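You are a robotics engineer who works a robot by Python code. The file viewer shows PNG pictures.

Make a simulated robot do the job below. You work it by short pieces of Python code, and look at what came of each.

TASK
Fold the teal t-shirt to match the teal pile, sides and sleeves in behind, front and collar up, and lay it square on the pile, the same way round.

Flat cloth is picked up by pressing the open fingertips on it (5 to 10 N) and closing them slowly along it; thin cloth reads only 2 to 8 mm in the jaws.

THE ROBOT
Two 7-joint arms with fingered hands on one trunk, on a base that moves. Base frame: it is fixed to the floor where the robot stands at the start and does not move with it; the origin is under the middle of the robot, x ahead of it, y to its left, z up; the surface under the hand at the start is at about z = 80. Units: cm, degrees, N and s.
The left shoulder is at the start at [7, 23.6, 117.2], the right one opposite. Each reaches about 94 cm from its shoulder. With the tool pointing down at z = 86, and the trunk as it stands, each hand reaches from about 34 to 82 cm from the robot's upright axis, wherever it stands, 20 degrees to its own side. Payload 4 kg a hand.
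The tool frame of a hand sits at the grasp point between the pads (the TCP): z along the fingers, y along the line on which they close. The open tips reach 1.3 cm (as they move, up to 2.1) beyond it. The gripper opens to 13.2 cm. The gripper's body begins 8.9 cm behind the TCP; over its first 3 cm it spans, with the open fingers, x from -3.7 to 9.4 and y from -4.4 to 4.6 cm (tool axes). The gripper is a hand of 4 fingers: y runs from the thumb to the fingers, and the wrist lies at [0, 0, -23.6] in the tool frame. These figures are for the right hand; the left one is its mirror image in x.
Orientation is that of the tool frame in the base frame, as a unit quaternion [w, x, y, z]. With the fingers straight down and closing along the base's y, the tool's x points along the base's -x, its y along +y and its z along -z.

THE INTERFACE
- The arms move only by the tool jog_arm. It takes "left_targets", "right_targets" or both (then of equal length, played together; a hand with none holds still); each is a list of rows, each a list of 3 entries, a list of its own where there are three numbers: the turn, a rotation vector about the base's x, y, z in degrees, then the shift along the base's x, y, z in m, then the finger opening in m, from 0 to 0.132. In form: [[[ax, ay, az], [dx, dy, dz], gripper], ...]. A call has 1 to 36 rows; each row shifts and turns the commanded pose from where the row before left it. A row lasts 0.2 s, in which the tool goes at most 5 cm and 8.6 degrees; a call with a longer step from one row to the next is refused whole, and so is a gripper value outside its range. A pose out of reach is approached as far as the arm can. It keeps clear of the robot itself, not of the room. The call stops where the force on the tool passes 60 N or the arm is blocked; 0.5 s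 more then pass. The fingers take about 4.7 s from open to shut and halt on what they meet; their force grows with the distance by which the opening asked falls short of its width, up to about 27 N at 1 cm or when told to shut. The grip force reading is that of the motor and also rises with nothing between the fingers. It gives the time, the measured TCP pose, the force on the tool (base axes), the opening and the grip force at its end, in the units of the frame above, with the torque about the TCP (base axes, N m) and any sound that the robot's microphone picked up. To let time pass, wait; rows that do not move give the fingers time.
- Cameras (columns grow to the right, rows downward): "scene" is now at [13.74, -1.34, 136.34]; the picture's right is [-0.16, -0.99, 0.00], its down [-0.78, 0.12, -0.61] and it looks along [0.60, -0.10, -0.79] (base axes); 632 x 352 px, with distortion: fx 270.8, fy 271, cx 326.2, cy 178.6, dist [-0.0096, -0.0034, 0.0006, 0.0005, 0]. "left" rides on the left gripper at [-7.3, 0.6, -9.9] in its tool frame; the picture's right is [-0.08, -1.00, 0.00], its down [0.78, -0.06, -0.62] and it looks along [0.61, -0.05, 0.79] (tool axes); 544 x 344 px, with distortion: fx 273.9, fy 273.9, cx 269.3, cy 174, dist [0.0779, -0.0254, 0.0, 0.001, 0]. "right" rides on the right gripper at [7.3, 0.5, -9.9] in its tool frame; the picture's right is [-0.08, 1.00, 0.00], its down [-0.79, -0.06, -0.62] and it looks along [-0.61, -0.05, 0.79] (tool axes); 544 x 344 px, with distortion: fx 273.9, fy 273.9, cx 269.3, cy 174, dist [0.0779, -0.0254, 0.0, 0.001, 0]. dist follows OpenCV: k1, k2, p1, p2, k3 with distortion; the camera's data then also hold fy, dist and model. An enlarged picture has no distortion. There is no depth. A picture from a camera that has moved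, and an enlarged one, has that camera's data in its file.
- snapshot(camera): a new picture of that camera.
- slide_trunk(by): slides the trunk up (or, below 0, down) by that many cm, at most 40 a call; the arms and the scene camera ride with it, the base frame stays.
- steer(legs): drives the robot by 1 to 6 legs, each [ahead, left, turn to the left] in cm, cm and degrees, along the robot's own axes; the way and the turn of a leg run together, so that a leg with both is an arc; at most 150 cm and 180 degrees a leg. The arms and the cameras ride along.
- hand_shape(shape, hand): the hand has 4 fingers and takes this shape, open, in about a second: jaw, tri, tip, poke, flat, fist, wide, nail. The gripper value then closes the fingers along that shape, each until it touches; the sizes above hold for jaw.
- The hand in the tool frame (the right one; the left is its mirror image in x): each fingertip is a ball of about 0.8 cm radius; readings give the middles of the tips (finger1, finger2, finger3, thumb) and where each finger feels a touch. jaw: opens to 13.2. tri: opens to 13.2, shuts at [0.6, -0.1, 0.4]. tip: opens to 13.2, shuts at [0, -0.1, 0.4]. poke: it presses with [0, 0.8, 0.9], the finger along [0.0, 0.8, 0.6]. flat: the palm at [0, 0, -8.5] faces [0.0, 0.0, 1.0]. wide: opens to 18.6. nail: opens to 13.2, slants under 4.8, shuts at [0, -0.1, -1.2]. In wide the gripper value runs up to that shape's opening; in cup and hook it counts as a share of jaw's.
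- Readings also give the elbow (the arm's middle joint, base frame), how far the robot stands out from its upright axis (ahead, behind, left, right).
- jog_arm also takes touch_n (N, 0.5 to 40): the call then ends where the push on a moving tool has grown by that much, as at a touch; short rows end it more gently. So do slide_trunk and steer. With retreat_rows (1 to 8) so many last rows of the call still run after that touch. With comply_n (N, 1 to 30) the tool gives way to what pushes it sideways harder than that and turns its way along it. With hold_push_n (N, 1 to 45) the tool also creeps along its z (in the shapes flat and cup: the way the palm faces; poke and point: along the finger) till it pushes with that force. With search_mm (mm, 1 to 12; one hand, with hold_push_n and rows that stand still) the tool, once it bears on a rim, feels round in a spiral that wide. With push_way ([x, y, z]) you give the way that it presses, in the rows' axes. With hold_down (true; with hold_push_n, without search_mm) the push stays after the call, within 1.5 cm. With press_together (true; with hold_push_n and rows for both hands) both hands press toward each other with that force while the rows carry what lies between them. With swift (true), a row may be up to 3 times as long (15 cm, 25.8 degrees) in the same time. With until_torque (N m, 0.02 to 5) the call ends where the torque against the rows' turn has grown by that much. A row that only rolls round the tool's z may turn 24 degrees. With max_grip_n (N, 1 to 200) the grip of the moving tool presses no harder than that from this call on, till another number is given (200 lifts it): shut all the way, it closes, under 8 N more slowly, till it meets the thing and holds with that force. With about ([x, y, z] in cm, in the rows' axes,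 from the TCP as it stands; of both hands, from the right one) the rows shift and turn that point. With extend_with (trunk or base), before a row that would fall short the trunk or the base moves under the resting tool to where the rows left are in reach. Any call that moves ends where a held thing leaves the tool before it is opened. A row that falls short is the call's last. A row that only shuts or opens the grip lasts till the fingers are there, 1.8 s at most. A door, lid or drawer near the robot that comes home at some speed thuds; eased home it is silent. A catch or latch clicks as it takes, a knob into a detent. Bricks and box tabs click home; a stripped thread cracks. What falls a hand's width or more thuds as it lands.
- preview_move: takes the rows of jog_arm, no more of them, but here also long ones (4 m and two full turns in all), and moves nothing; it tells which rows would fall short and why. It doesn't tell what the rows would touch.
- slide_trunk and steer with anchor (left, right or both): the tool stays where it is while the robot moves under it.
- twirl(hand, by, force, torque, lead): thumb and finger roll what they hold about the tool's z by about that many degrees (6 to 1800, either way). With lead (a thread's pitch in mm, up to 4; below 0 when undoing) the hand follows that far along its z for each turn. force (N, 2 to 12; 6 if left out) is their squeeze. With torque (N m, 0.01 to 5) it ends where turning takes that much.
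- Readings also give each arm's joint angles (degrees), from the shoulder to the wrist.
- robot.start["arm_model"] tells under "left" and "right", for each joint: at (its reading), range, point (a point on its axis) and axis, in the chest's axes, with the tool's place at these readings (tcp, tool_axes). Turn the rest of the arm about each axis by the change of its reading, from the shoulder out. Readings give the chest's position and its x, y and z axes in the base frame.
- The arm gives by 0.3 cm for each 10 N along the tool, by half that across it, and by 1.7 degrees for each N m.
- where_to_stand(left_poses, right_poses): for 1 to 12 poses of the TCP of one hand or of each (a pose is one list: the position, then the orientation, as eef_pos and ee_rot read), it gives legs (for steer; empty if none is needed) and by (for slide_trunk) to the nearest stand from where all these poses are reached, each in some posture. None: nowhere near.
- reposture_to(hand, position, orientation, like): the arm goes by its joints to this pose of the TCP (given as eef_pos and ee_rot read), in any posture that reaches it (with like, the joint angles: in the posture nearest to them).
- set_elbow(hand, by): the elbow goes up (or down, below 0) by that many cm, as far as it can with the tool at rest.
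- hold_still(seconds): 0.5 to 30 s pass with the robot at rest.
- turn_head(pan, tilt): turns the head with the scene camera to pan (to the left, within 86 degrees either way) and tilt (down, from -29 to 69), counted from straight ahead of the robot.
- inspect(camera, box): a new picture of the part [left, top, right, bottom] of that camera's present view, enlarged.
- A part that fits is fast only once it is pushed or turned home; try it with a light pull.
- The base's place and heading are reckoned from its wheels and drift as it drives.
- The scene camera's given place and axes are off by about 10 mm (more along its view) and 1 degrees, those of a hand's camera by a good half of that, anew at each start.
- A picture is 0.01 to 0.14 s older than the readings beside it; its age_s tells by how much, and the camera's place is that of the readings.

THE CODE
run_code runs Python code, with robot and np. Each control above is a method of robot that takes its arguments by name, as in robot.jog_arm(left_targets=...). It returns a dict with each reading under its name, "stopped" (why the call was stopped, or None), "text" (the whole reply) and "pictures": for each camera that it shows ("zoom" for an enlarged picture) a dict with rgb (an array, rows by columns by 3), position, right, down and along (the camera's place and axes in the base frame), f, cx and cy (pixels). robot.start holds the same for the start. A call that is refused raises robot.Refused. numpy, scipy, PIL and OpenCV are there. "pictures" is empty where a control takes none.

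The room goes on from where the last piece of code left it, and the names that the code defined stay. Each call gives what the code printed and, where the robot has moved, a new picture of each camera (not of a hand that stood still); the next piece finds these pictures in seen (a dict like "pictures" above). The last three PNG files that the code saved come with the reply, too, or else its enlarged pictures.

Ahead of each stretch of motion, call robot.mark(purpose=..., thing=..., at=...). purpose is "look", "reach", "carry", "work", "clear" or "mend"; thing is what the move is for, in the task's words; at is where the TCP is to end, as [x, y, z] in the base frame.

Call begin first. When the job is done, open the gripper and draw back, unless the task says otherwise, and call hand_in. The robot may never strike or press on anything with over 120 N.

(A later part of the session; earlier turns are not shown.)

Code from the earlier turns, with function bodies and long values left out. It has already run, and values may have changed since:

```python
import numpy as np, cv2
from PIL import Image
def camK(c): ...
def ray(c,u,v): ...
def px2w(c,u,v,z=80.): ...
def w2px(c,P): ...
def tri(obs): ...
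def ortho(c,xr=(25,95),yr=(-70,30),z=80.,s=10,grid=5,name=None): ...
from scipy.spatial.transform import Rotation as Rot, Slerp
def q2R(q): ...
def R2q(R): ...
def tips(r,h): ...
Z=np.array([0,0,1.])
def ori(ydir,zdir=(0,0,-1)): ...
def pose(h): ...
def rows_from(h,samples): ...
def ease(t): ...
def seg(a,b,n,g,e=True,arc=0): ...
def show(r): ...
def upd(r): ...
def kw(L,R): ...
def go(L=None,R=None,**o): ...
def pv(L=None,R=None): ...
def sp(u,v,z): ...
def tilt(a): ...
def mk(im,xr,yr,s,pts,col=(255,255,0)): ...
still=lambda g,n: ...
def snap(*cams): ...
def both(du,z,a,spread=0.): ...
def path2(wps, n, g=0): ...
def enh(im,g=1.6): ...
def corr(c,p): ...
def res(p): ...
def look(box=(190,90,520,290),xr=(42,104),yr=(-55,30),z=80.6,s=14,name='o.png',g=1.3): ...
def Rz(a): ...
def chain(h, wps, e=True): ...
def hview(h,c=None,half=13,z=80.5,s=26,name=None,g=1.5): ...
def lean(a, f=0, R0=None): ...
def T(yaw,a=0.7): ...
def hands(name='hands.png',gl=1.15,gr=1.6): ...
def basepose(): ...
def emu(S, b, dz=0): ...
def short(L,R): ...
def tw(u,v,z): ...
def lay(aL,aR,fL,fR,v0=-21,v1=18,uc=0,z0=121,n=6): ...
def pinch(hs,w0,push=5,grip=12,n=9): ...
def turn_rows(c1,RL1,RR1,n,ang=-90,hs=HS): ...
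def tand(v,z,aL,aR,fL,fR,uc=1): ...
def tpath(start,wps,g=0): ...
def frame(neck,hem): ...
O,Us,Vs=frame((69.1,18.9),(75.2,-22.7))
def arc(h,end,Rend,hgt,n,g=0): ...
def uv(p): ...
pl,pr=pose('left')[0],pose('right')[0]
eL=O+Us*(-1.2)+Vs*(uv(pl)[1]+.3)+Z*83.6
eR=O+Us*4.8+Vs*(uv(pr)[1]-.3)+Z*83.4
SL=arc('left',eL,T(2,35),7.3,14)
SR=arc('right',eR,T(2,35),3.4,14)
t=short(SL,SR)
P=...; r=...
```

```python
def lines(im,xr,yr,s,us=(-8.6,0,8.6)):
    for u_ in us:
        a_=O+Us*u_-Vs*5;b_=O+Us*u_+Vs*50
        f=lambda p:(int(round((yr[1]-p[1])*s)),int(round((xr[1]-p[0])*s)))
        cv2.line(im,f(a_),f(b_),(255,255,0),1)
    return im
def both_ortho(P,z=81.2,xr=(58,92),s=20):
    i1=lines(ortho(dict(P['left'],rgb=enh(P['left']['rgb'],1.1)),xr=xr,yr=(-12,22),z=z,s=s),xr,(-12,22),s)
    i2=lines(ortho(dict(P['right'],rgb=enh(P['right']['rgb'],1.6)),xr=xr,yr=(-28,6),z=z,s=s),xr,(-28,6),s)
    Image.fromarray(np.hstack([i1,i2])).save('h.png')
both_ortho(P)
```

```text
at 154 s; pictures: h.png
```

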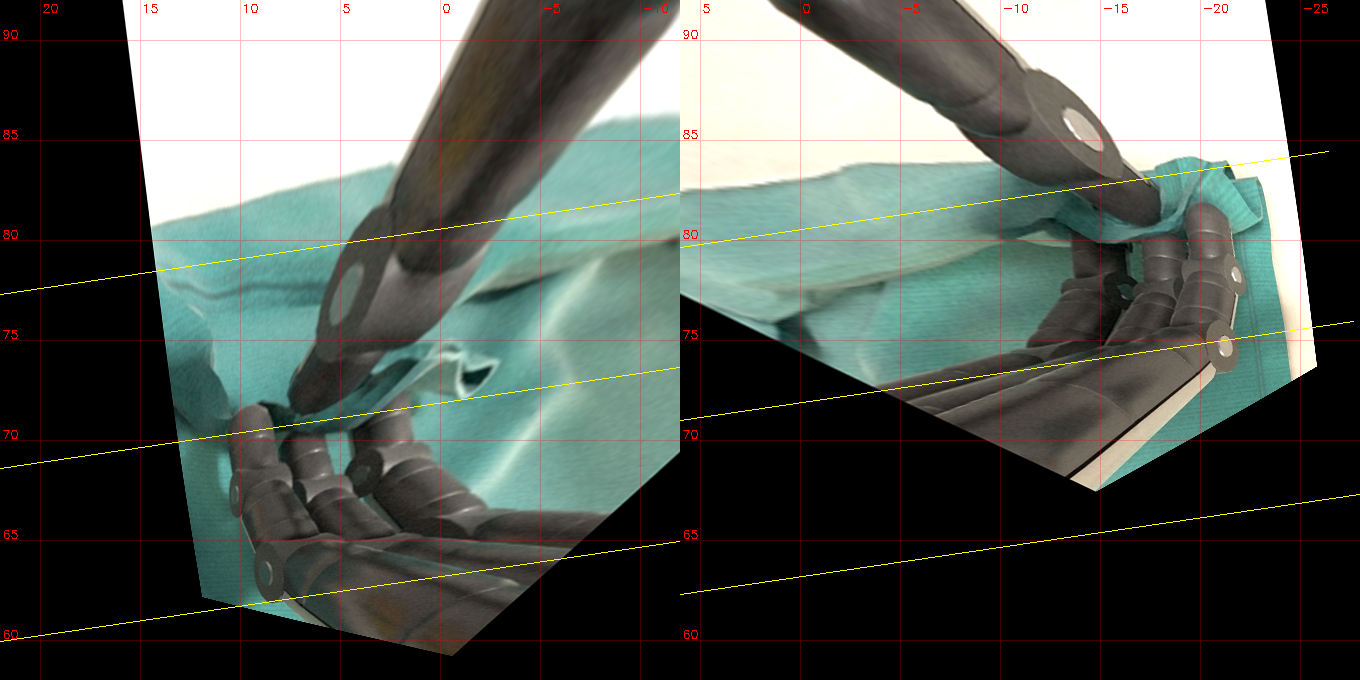

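```python
pl,Rl=pose('left');pr,Rr=pose('right')
SL=chain('left',[(pl-Us*3+Vs*.6,Rl,0,4)]);SR=chain('right',[(pr-Us*1.2-Vs*.5,Rr,0,4)])
r=go(SL,SR)
P=hands();both_ortho(P,z=82)
q=look(box=(200,120,470,330),xr=(42,102),yr=(-40,28),s=16,z=81.5,name=None)
Image.fromarray(lines(ortho(q,xr=(45,95),yr=(-30,25),z=81.8,s=18),(45,95),(-30,25),18)).save('o.png')
```

```text
stopped None t 156.1
left [66.58, 7.24, 83.29] F [1.1, 0.1, -0.7] w 0.31 gf 11.7 J [98.1, 2.3, -129.5, 126.7, -75.6, -44.6, 40.3] tips [[-2.22, 0.4, 0.31], [-0.03, 1.33, 0.53], [2.23, 0.43, 0.26], [-0.06, -0.51, 0.03]]
right [78.46, -19.71, 83.24] F [0.0, -0.6, 0.3] w 0.65 gf 11.3 J [93.4, 47.6, -124.3, 122.6, -43.2, -46.3, -31.2] tips [[2.35, 0.46, 0.2], [0.07, 1.2, 0.41], [-2.29, 0.59, 0.32], [-0.03, -0.58, 0.11]]
at 156 s; pictures: scene, right, left, hands.png, h.png, o.png
```

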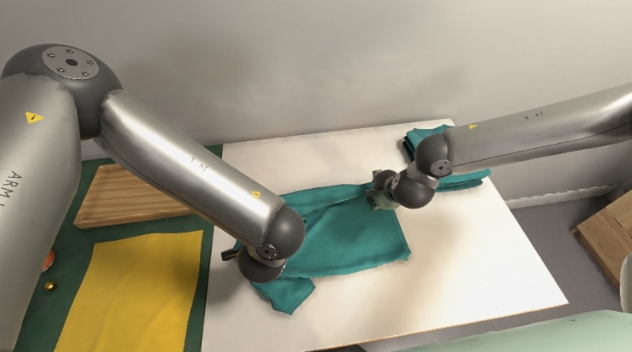

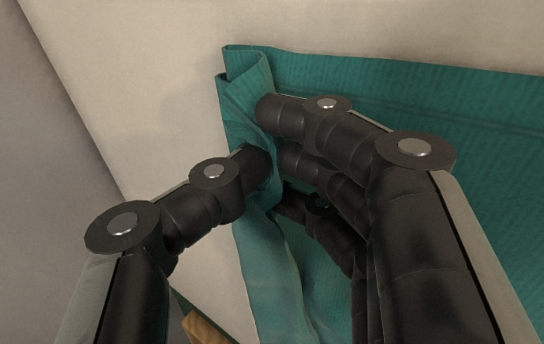

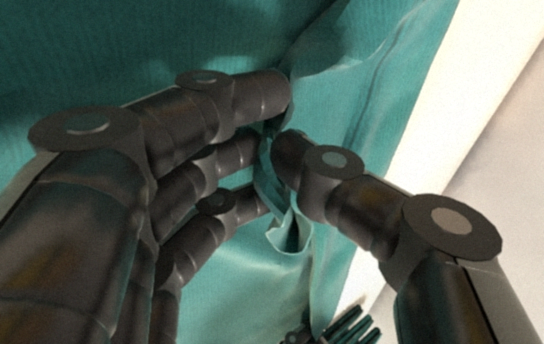

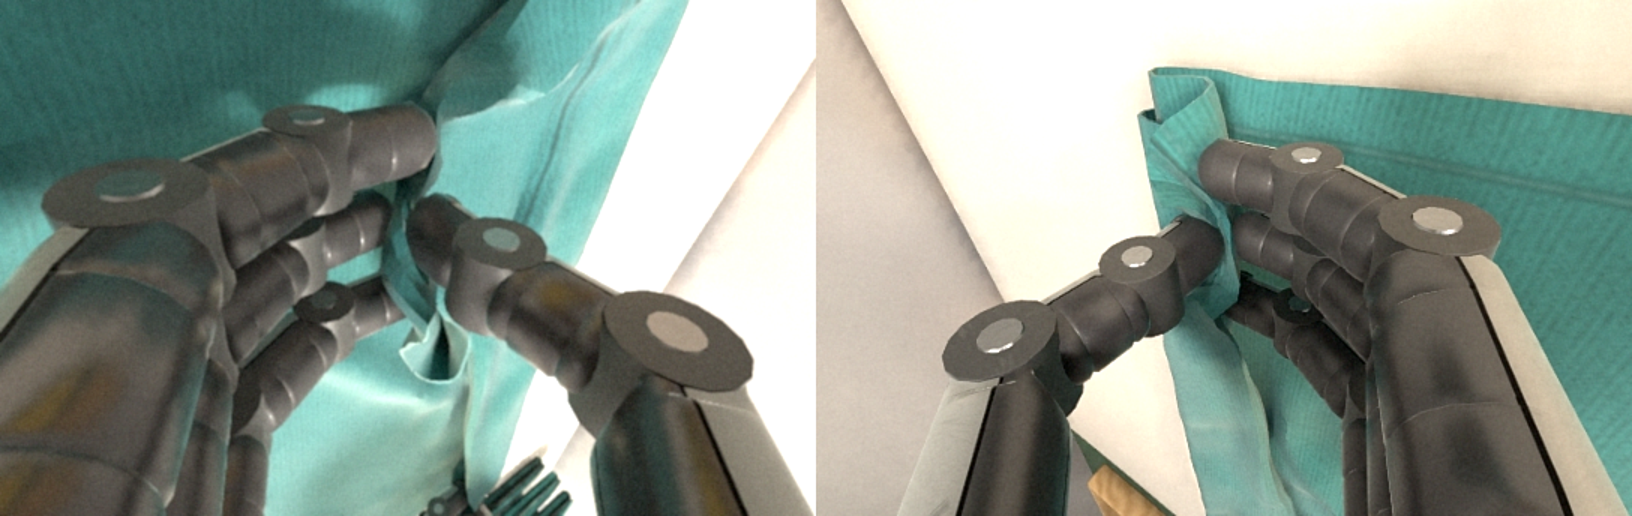

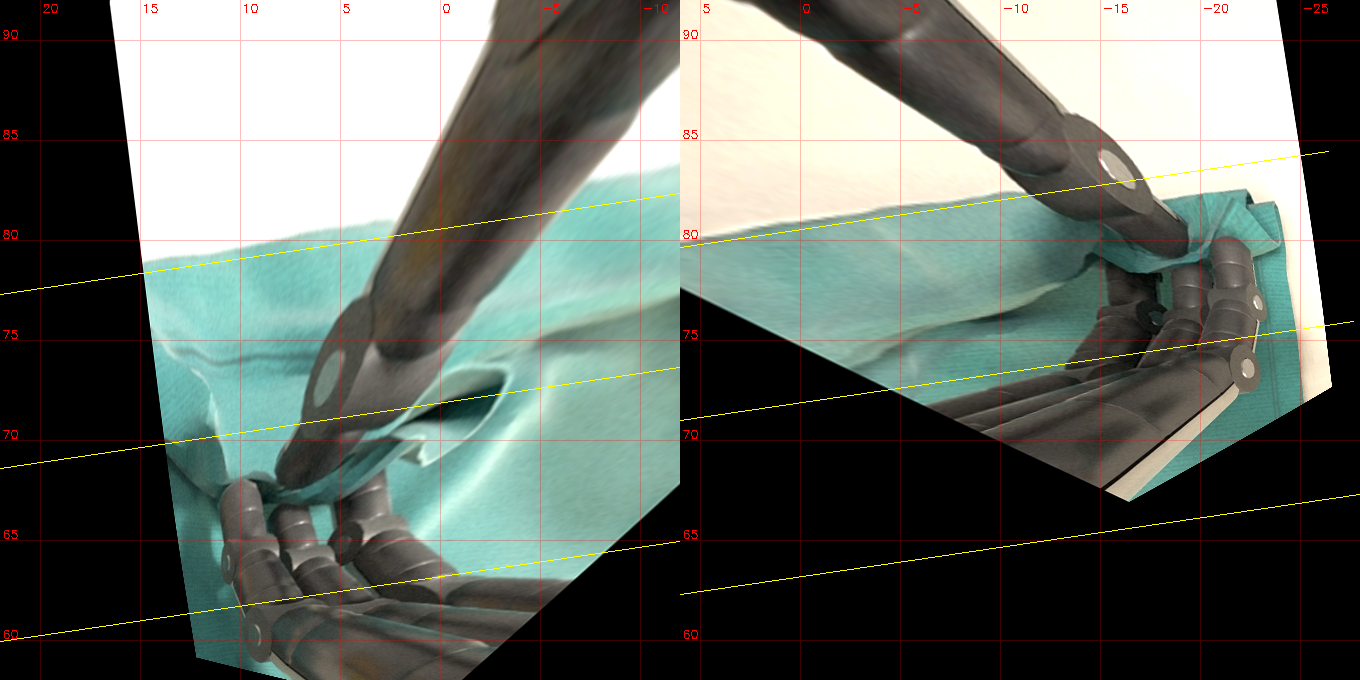

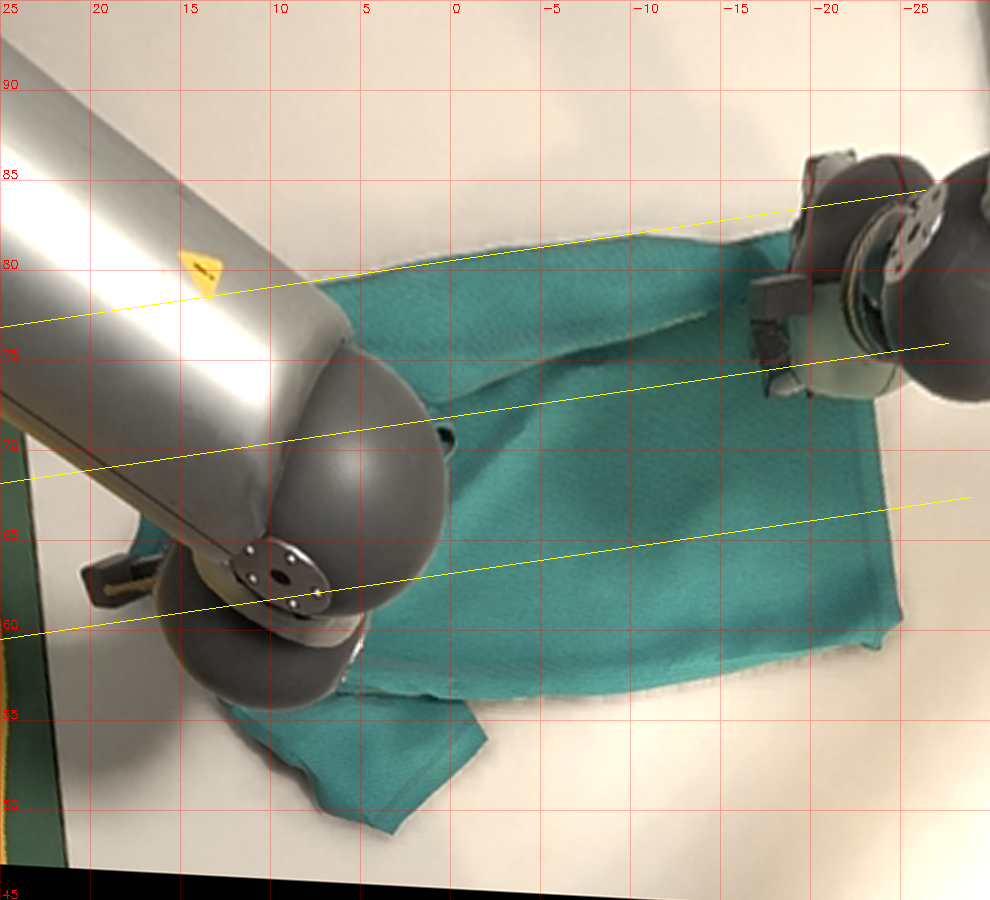

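```python
q2=robot.inspect(camera='right',box=[190,25,370,140])['pictures']['zoom']
Image.fromarray(enh(q2['rgb'],1.8)).resize((1088,688),Image.BICUBIC).save('a.png')
q2=robot.inspect(camera='right',box=[190,130,430,344])['pictures']['zoom']
Image.fromarray(enh(q2['rgb'],1.8)).resize((1088,688),Image.BICUBIC).save('b.png')
q2=robot.inspect(camera='left',box=[220,220,420,344])['pictures']['zoom']
Image.fromarray(enh(q2['rgb'],1.1)).resize((1088,688),Image.BICUBIC).save('c.png')
```

```text
at 156 s; pictures: a.png, b.png, c.png
```

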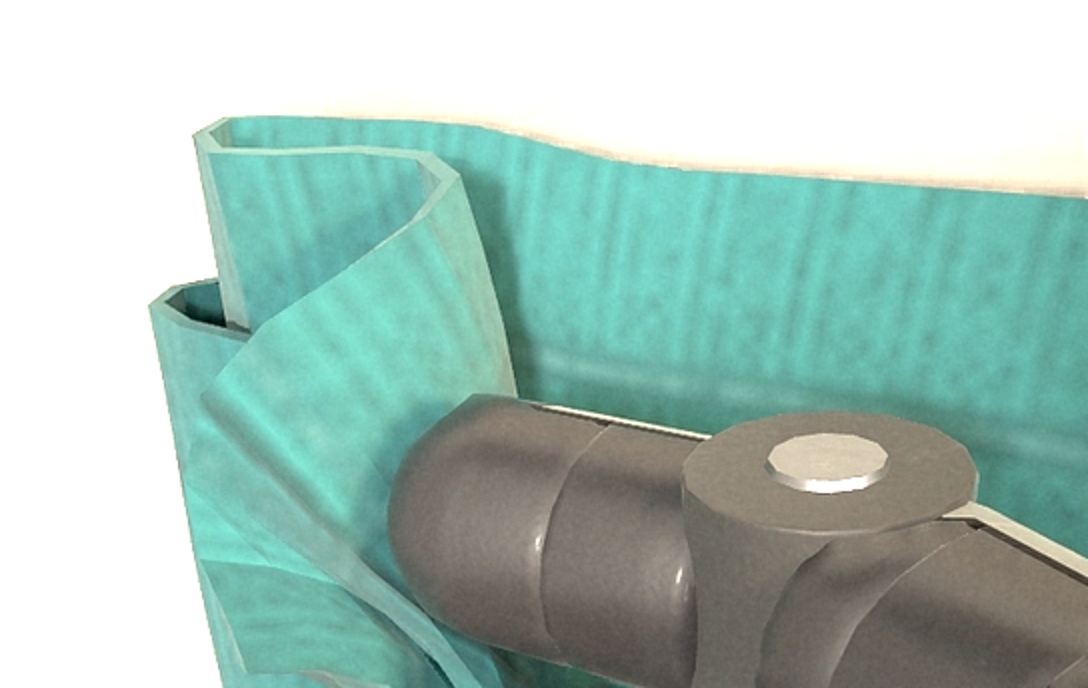

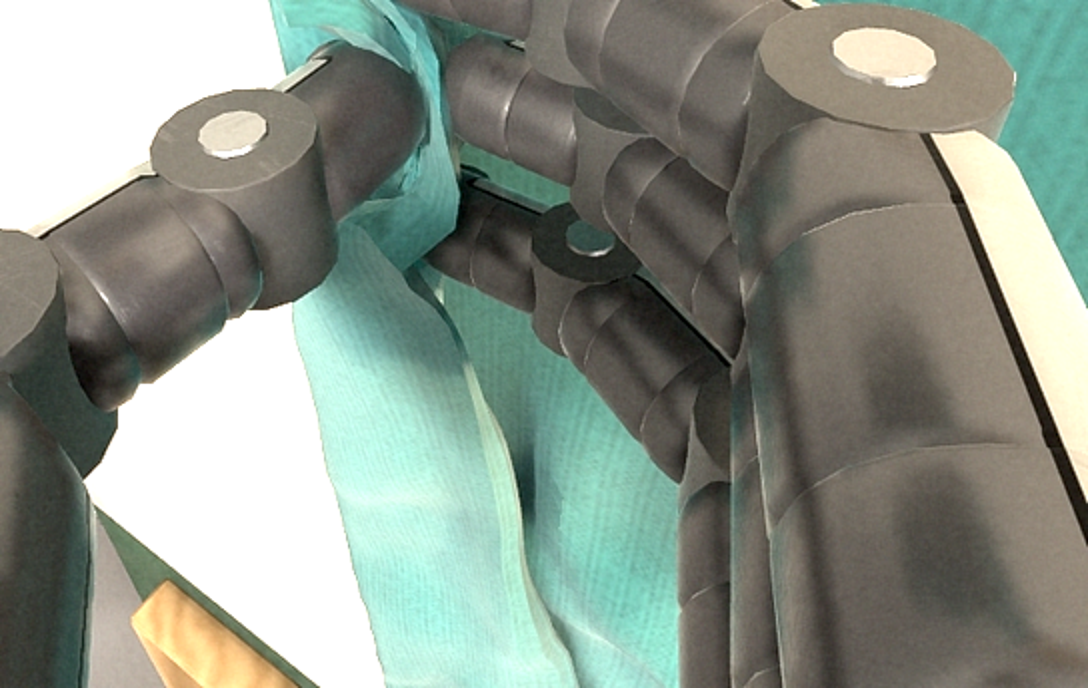

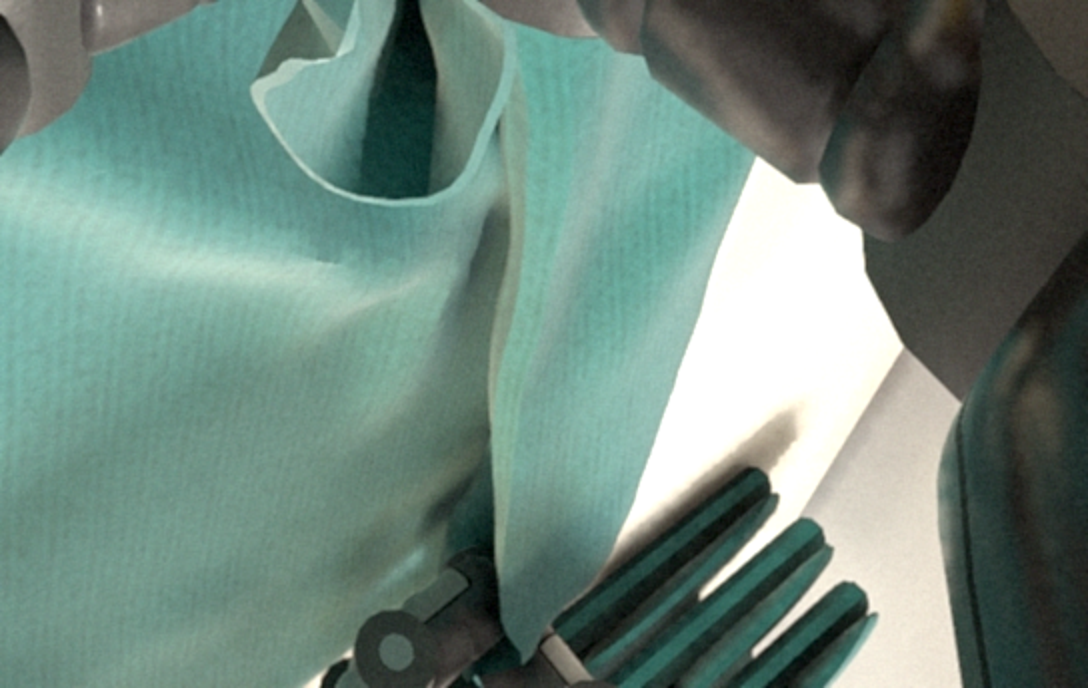

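```python
robot.mark(purpose='clear',thing='teal t-shirt (let the flap go and smooth its edge)',at=[71.,-20.8,91.])
pl,Rl=pose('left');pr,Rr=pose('right')
def at(p,du,z): q_=p+Us*du;q_[2]=z;return q_
SL=chain('left',[(at(pl,-1,83.6),T(2,20),4.5,5),(at(pl,-2.2,83.3),T(2,5),4.5,3),(at(pl,-6,83.4),T(2,0),4.5,4),(at(pl,-6.5,86),T(2,0),4.5,2),(at(pl,-4,91),T(0,0),4.5,3)],e=False)
SR=chain('right',[(at(pr,-1,83.4),T(2,20),4.5,5),(at(pr,-2.2,83.0),T(2,3),4.5,3),(at(pr,-7.5,82.9),T(2,0),4.5,4),(at(pr,-8.5,86),T(2,0),4.5,2),(at(pr,-7,91),T(0,0),4.5,3)],e=False)
t=short(SL,SR);print(t)
if t=='OK':
    r=go(SL,SR)
    P=hands()
```

```text
OK
stopped None t 160.1
left [62.53, 6.67, 91.09] F [0.4, -0.6, -0.5] w 4.39 gf 0.0 J [108.9, 21.0, -114.3, 123.0, -66.0, 5.7, 9.9] tips [[-2.35, 2.98, 0.57], [-0.02, 2.97, 0.48], [2.28, 3.05, 0.44], [-0.09, -3.23, 0.38]]
right [71.49, -20.77, 91.06] F [-0.1, 0.0, 0.2] w 4.45 gf 0.1 J [106.4, 43.3, -114.2, 117.6, -73.2, 4.5, -18.2] tips [[2.27, 2.99, 0.58], [0.03, 3.11, 0.52], [-2.27, 2.95, 0.56], [-0.02, -3.21, 0.41]]
at 160 s; pictures: scene, right, left, hands.png
```

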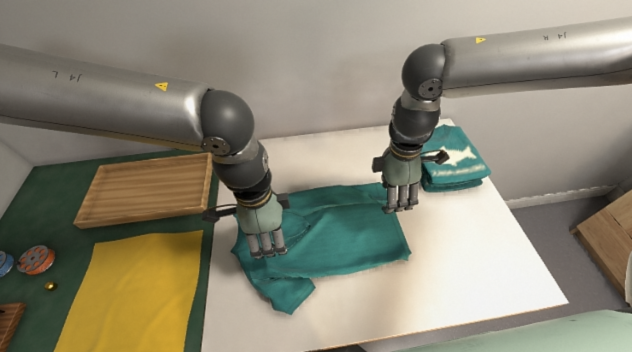

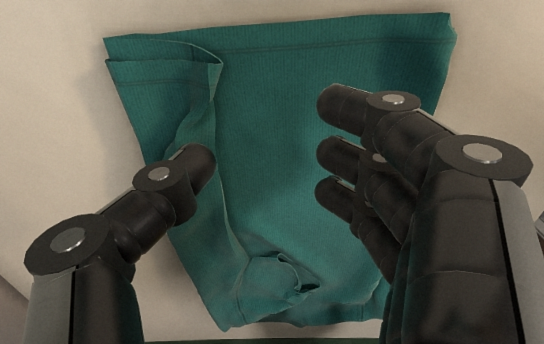

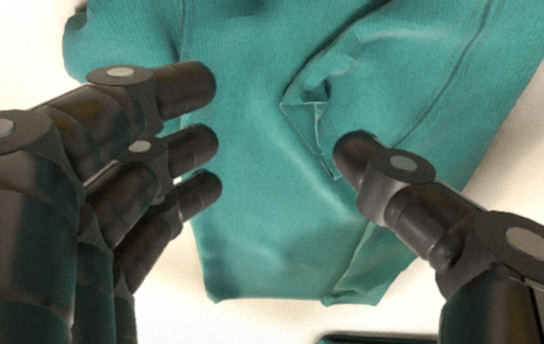

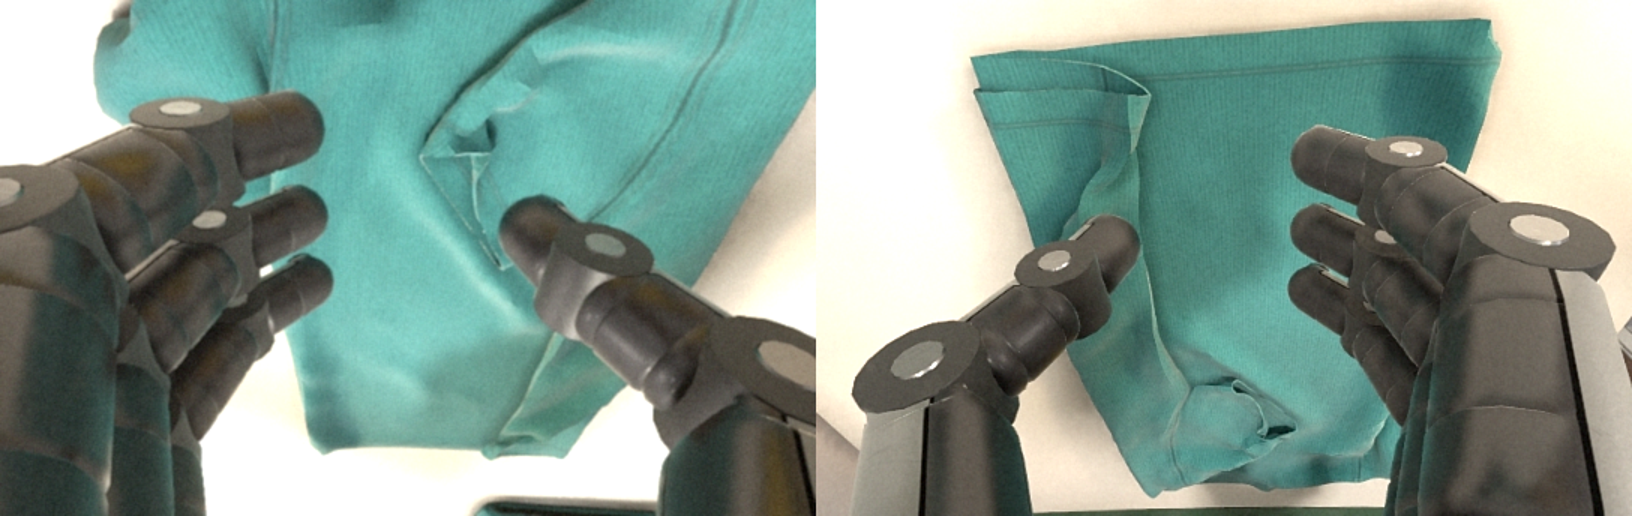

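```python
robot.mark(purpose='reach',thing='teal t-shirt (near sleeve and near hem corner)',at=[60.,-21.,81.7])
r=upd(robot.steer(legs=[[-10,0.5,0]]));show(r);print(r['robot x, y, heading'])
q=look(box=(200,100,470,300),xr=(42,102),yr=(-40,28),s=16,name=None)
Image.fromarray(lines(ortho(q,xr=(45,95),yr=(-30,25),z=81,s=18),(45,95),(-30,25),18)).save('o.png')
Image.fromarray(np.hstack([hview('left',g=1.1,z=81.0),hview('right',z=81.0)])).save('h.png')
P=hands()
```

```text
stopped None t 161.8
left [52.45, 6.07, 91.05] F [0.4, -0.6, -0.5] w 4.39 gf 0.1 J [108.8, 21.0, -114.3, 122.9, -66.0, 5.7, 9.8] tips [[-2.35, 2.98, 0.57], [-0.02, 2.97, 0.48], [2.28, 3.05, 0.44], [-0.09, -3.23, 0.38]]
right [61.37, -21.37, 90.99] F [0.0, -0.1, 0.1] w 4.45 gf 0.1 J [106.3, 43.2, -114.2, 117.5, -73.2, 4.4, -18.2] tips [[2.27, 2.99, 0.58], [0.03, 3.11, 0.52], [-2.27, 2.95, 0.56], [-0.02, -3.21, 0.41]]
[13.32, -5.13, 6.0]
at 162 s; pictures: scene, right, left, o.png, h.png, hands.png
```

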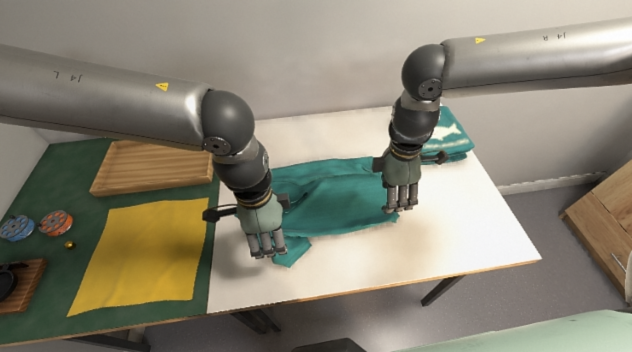

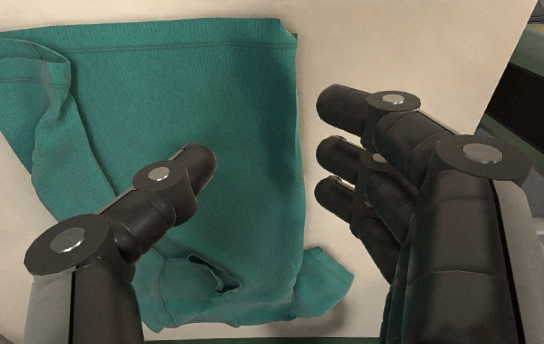

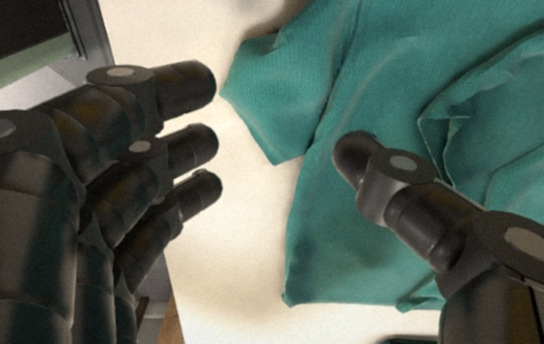

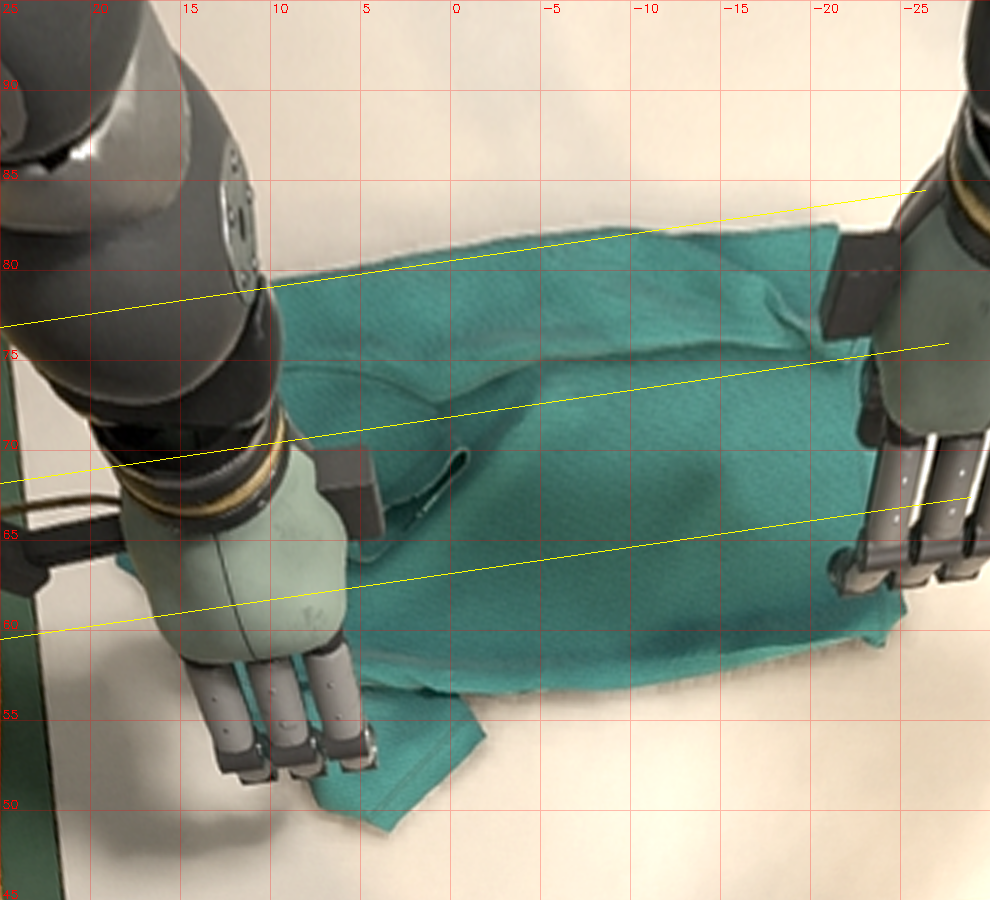

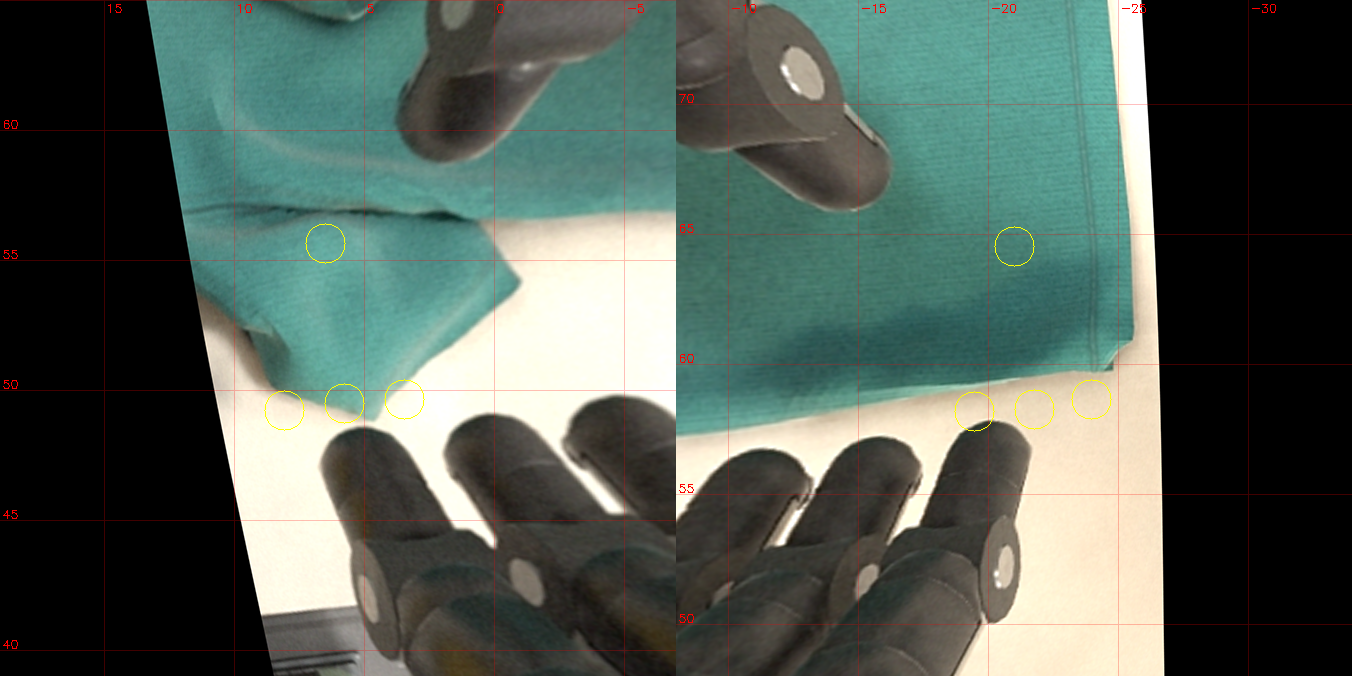

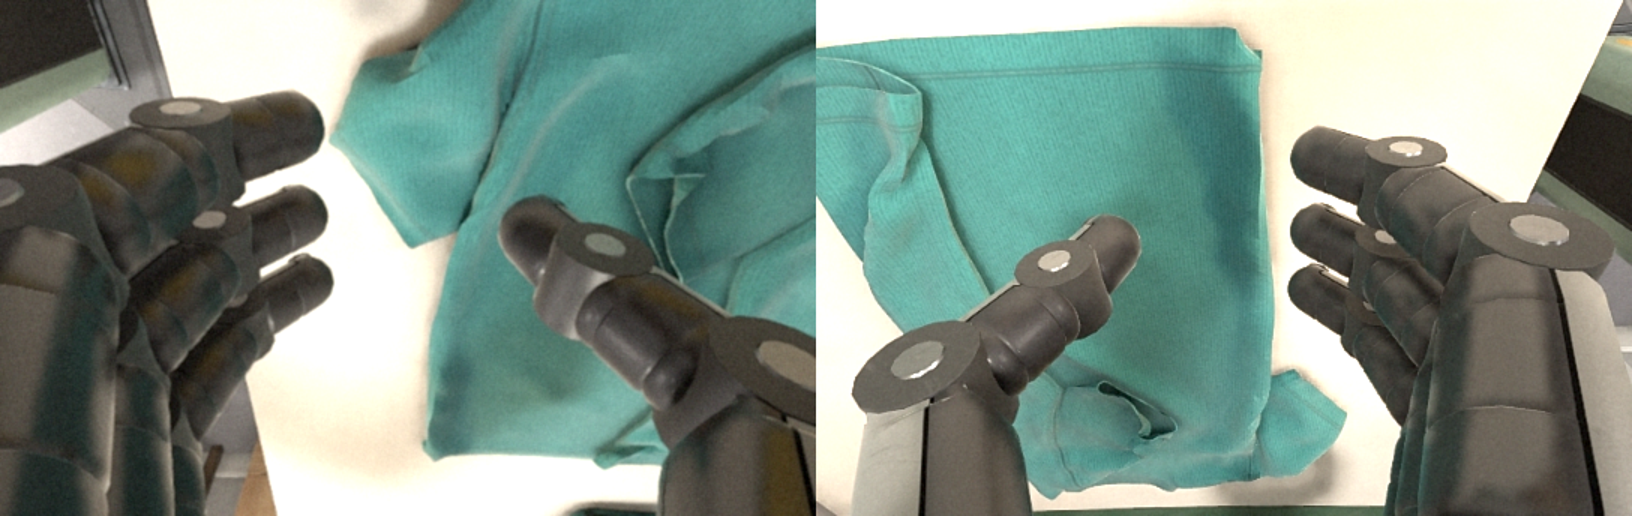

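```python
gl=np.array([50.9,5.8,81.9]);gr=np.array([60.4,-21.4,81.95])
SL=chain('left',[(gl,T(-4,0.5),3.6,6)]);SR=chain('right',[(gr,T(2,0.5),3.6,6)])
for tl in(-30,-20,-10):
    print(tl,short(SL+[([62,7,93],T(0,tl/2),0),([75,9.3,83.5],T(0,tl),0)],SR+[([63,-21,86],T(2,tl/2),0),([67.5,-20.4,83.5],T(2,tl),0)]))
r=go(SL,SR)
r=pinch(['left','right'],3.6,n=10)
P=hands()
q=look(box=(200,100,470,300),xr=(42,102),yr=(-40,28),s=16,name=None)
Image.fromarray(lines(ortho(q,xr=(45,95),yr=(-30,25),z=81,s=18),(45,95),(-30,25),18)).save('o.png')
```

```text
-30 left: row 8 (row 8: joint 3 at its end; short by 6.6 cm and 6.0 degrees
-20 left: row 8 (row 8: joint 3 at its end; short by 2.8 cm and 2.0 degrees
-10 OK
stopped None t 163.5
left [50.86, 5.83, 81.88] F [0.3, 0.0, -0.5] w 3.54 gf 0.0 J [98.5, 17.3, -121.5, 119.7, -60.8, -7.3, 5.0] tips [[-2.33, 2.54, 0.55], [0.03, 2.62, 0.48], [2.26, 2.58, 0.53], [-0.02, -2.71, 0.34]]
right [60.43, -21.45, 81.99] F [0.1, -0.2, 0.4] w 3.54 gf 0.2 J [96.1, 41.5, -118.8, 113.8, -65.5, -5.9, -22.2] tips [[2.26, 2.58, 0.52], [0.0, 2.56, 0.5], [-2.34, 2.6, 0.5], [-0.06, -2.79, 0.33]]
[([50.9, 5.8, 81.51], [0.2, -0.6, 4.2], [0.05, -0.12, -0.01]), ([60.45, -21.42, 81.64], [-0.3, 0.4, 4.6], [0.05, -0.16, 0.01])]
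stopped None t 170.0
left [50.89, 5.84, 81.35] F [0.4, 0.7, 4.2] w 0.61 gf 11.6 J [97.8, 17.1, -121.8, 119.0, -60.5, -7.8, 4.4] tips [[-2.25, 0.46, 0.28], [-0.02, 1.14, 0.38], [2.33, 0.56, 0.28], [0.04, -0.74, 0.12]]
right [60.4, -21.39, 81.44] F [0.2, -0.2, 5.6] w 0.61 gf 12.4 J [95.3, 41.4, -118.8, 113.4, -64.9, -6.7, -22.5] tips [[2.33, 0.7, 0.27], [0.02, 1.08, 0.42], [-2.31, 0.59, 0.36], [0.08, -0.71, 0.11]]
at 170 s; pictures: scene, right, left, hands.png, o.png
```

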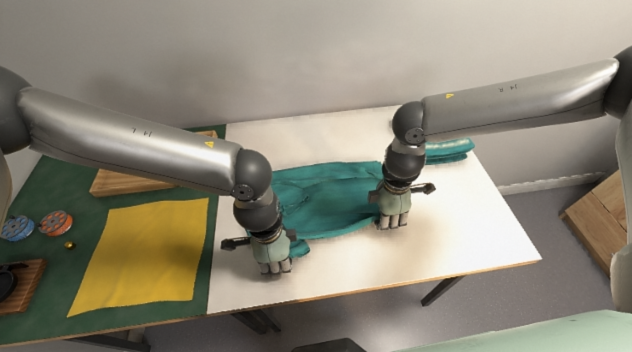

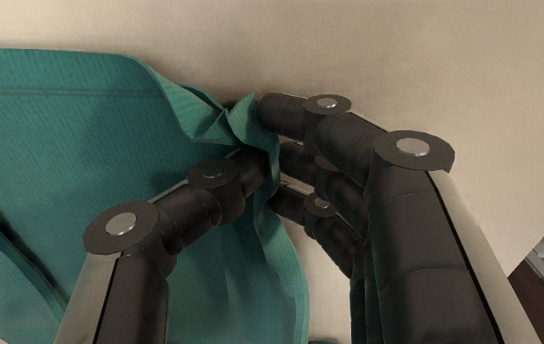

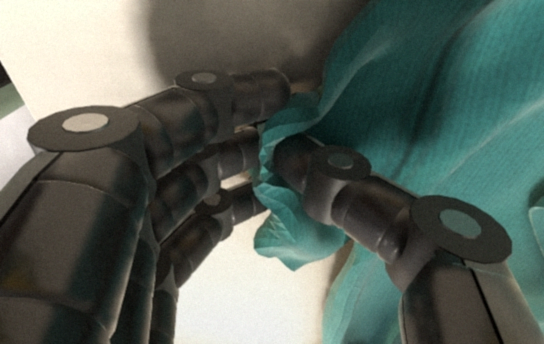

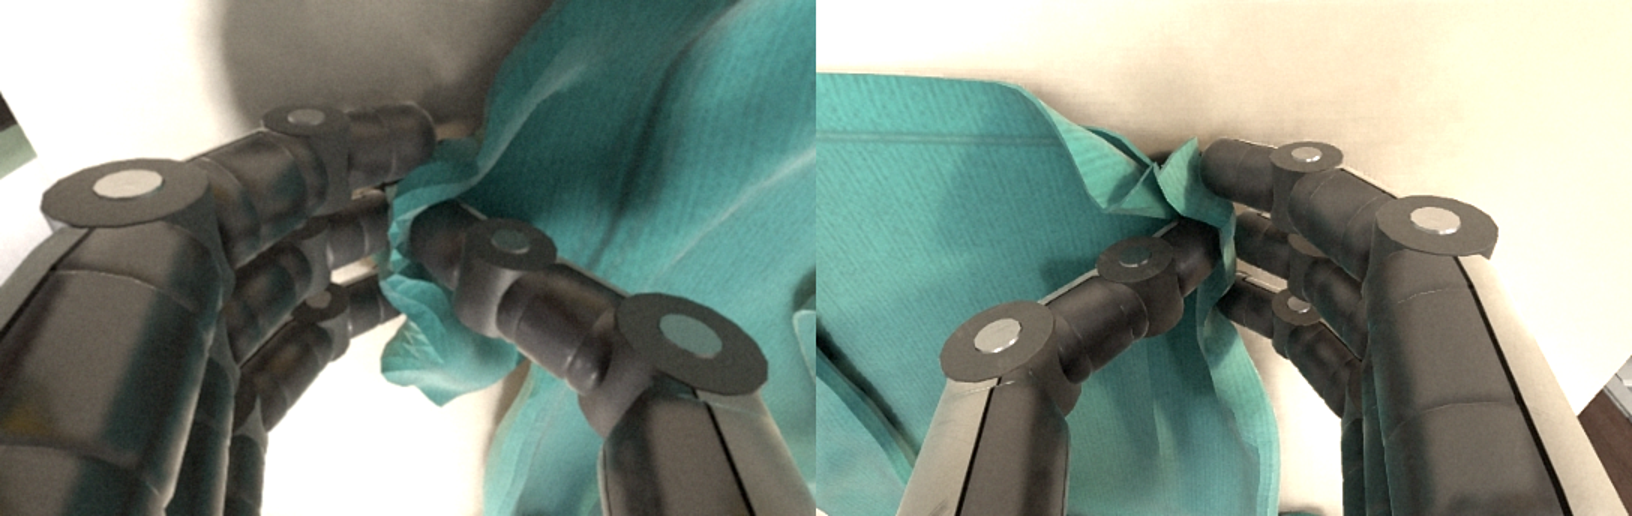

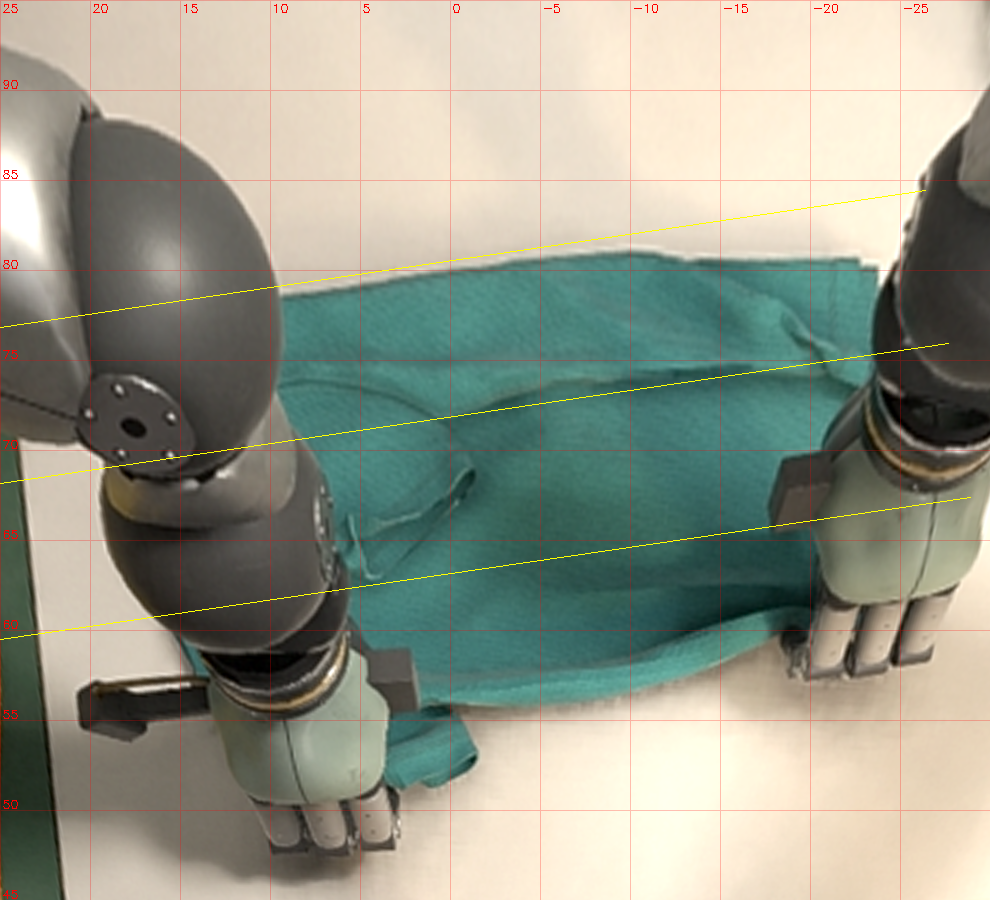

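```python
eL=np.array([73.0,9.3,84.0]);eR=np.array([66.2,-20.9,83.2])
for tl,tr in((-14,-30),(-10,-30),(-10,-20)):
    SL=arc('left',eL,T(0,tl),8.5,15);SR=arc('right',eR,T(2,tr),2.8,15)
    t=short(SL,SR);print(t)
    if t=='OK':
        robot.mark(purpose='work',thing='teal t-shirt (fold the near side and sleeve in)',at=list(map(float,eL)))
        r=go(SL,SR)
        P=hands()
        q=look(box=(200,100,470,300),xr=(42,102),yr=(-40,28),s=16,name=None)
        Image.fromarray(lines(ortho(q,xr=(50,90),yr=(-30,25),z=81.2,s=20),(50,90),(-30,25),20)).save('o.png')
        break
```

```text
OK
stopped None t 174.2
left [72.91, 9.31, 83.84] F [-0.1, -1.4, 0.4] w 0.0 gf 12.1 J [95.1, -2.6, -134.0, 48.4, -66.3, 43.1, -37.3] tips [[-2.4, 0.07, 0.3], [0.02, 1.29, 0.68], [2.28, 0.26, 0.36], [-0.03, -0.47, 0.09]]
right [66.1, -20.97, 83.06] F [0.0, 1.3, -0.4] w 0.37 gf 11.9 J [95.5, 13.2, -134.6, 63.4, -76.2, 44.7, -50.7] tips [[2.31, 0.51, 0.3], [0.0, 1.24, 0.42], [-2.3, 0.42, 0.24], [0.02, -0.5, 0.14]]
at 174 s; pictures: scene, right, left, hands.png, o.png
```

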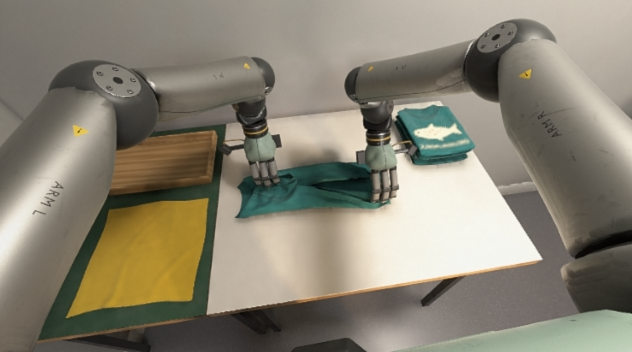

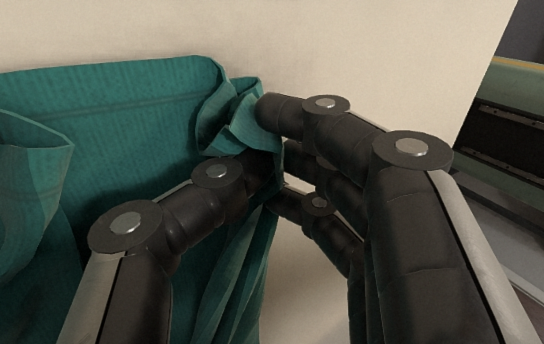

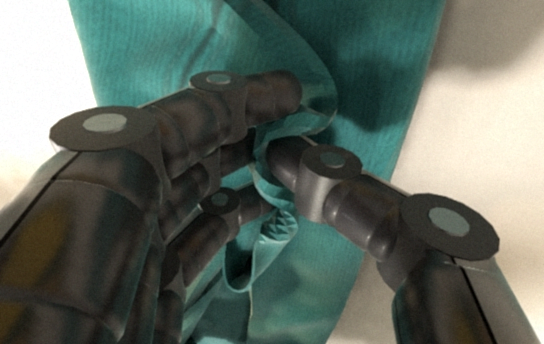

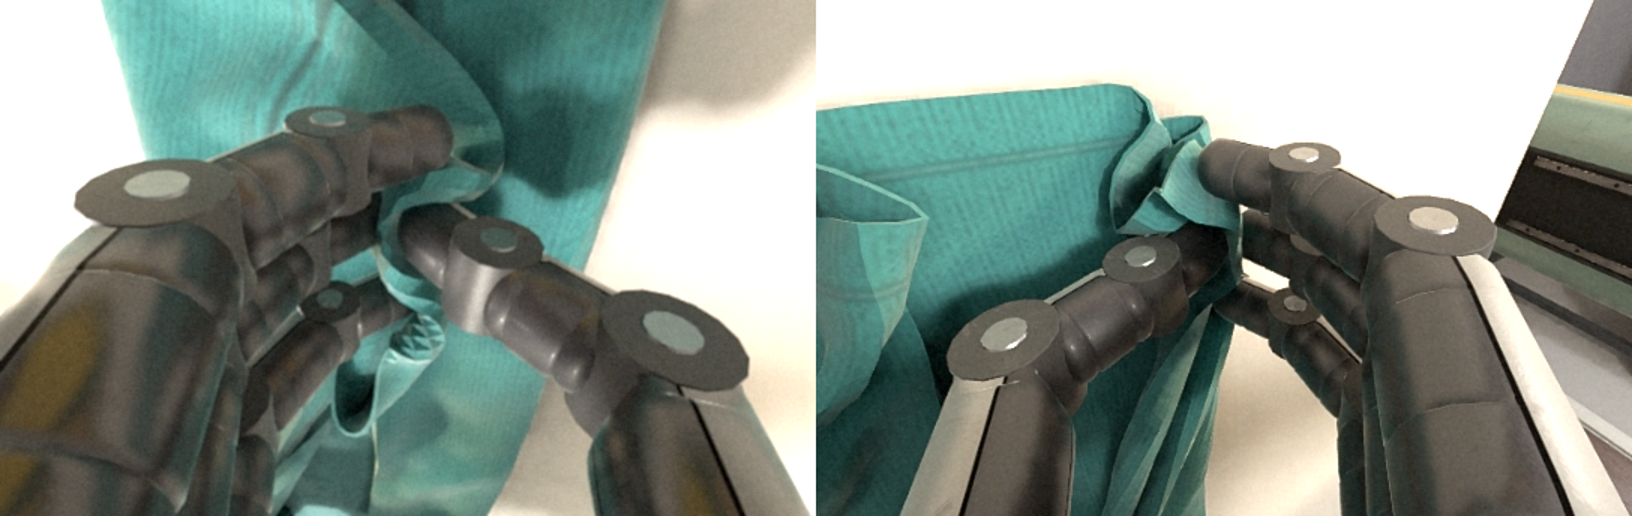

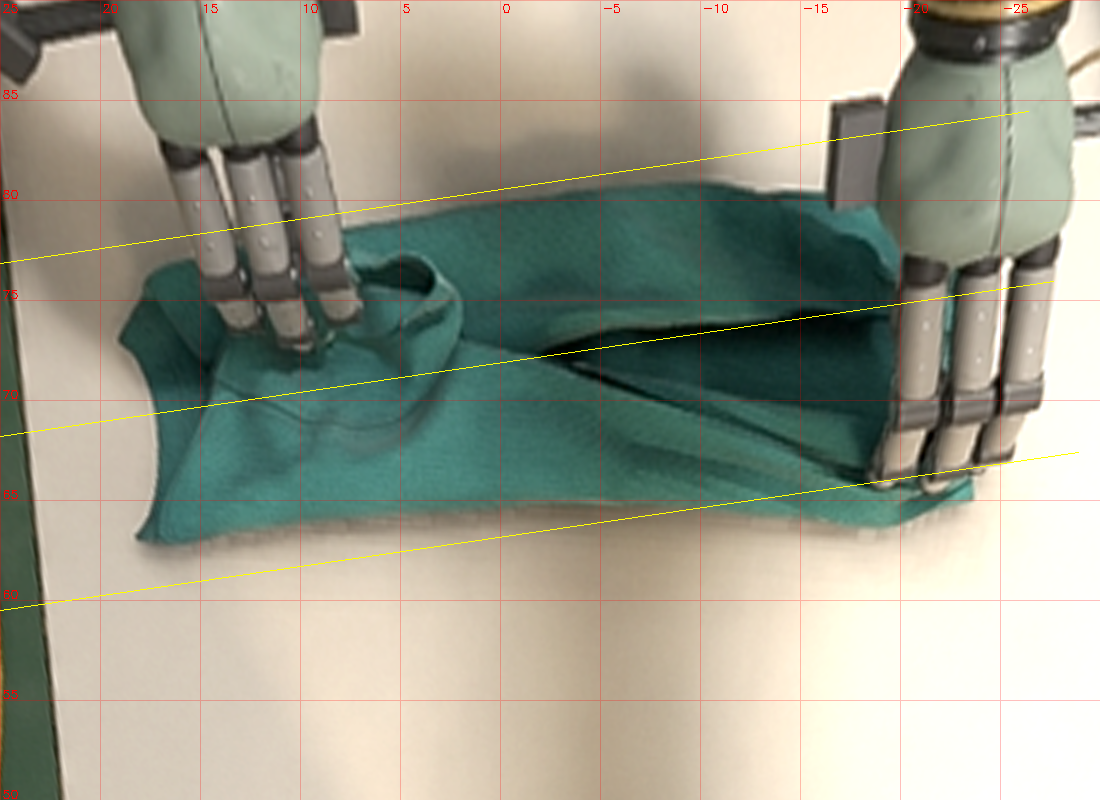

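```python
pl,Rl=pose('left');pr,Rr=pose('right')
SL=chain('left',[([70,8.3,87.5],T(0,-8),0,3),([64.5,7.6,88.5],T(0,-4),0,4),([61.3,7.3,86.3],T(0,-4),0,3),([63.5,7.5,85.7],T(0,-10),0,2),([66.3,7.9,84],T(0,-20),0,3)],e=False)
SR=chain('right',[(pr+[-.3,.2,.8],Rr,0,3),(pr+[-1.5,0,1.2],Rr,0,4),(pr+[-2.2,0,.8],Rr,0,3),(pr+[-1.2,0,.6],Rr,0,2),(pr+[-.2,0,0],Rr,0,3)],e=False)
t=short(SL,SR);print(t)
if t=='OK':
    r=go(SL,SR)
    P=hands()
    q=look(box=(200,100,470,300),xr=(42,102),yr=(-40,28),s=16,name=None)
    Image.fromarray(ortho(q,xr=(50,90),yr=(-30,25),z=81.2,s=20)).save('o.png')
```

```text
OK
stopped None t 177.9
left [66.11, 7.93, 84.05] F [-0.3, -0.5, 0.1] w 0.0 gf 11.9 J [96.3, 3.2, -126.9, 63.1, -70.3, 39.1, -31.3] tips [[-2.23, 0.04, 0.3], [0.05, 1.35, 0.78], [2.32, 0.19, 0.38], [-0.03, -0.25, 0.12]]
right [65.88, -20.95, 83.15] F [-0.3, 0.5, -0.1] w 0.37 gf 11.7 J [95.7, 13.5, -134.1, 63.9, -76.6, 44.5, -50.6] tips [[2.31, 0.51, 0.3], [0.0, 1.24, 0.42], [-2.3, 0.42, 0.24], [0.02, -0.5, 0.14]]
at 178 s; pictures: scene, left, hands.png, o.png
```

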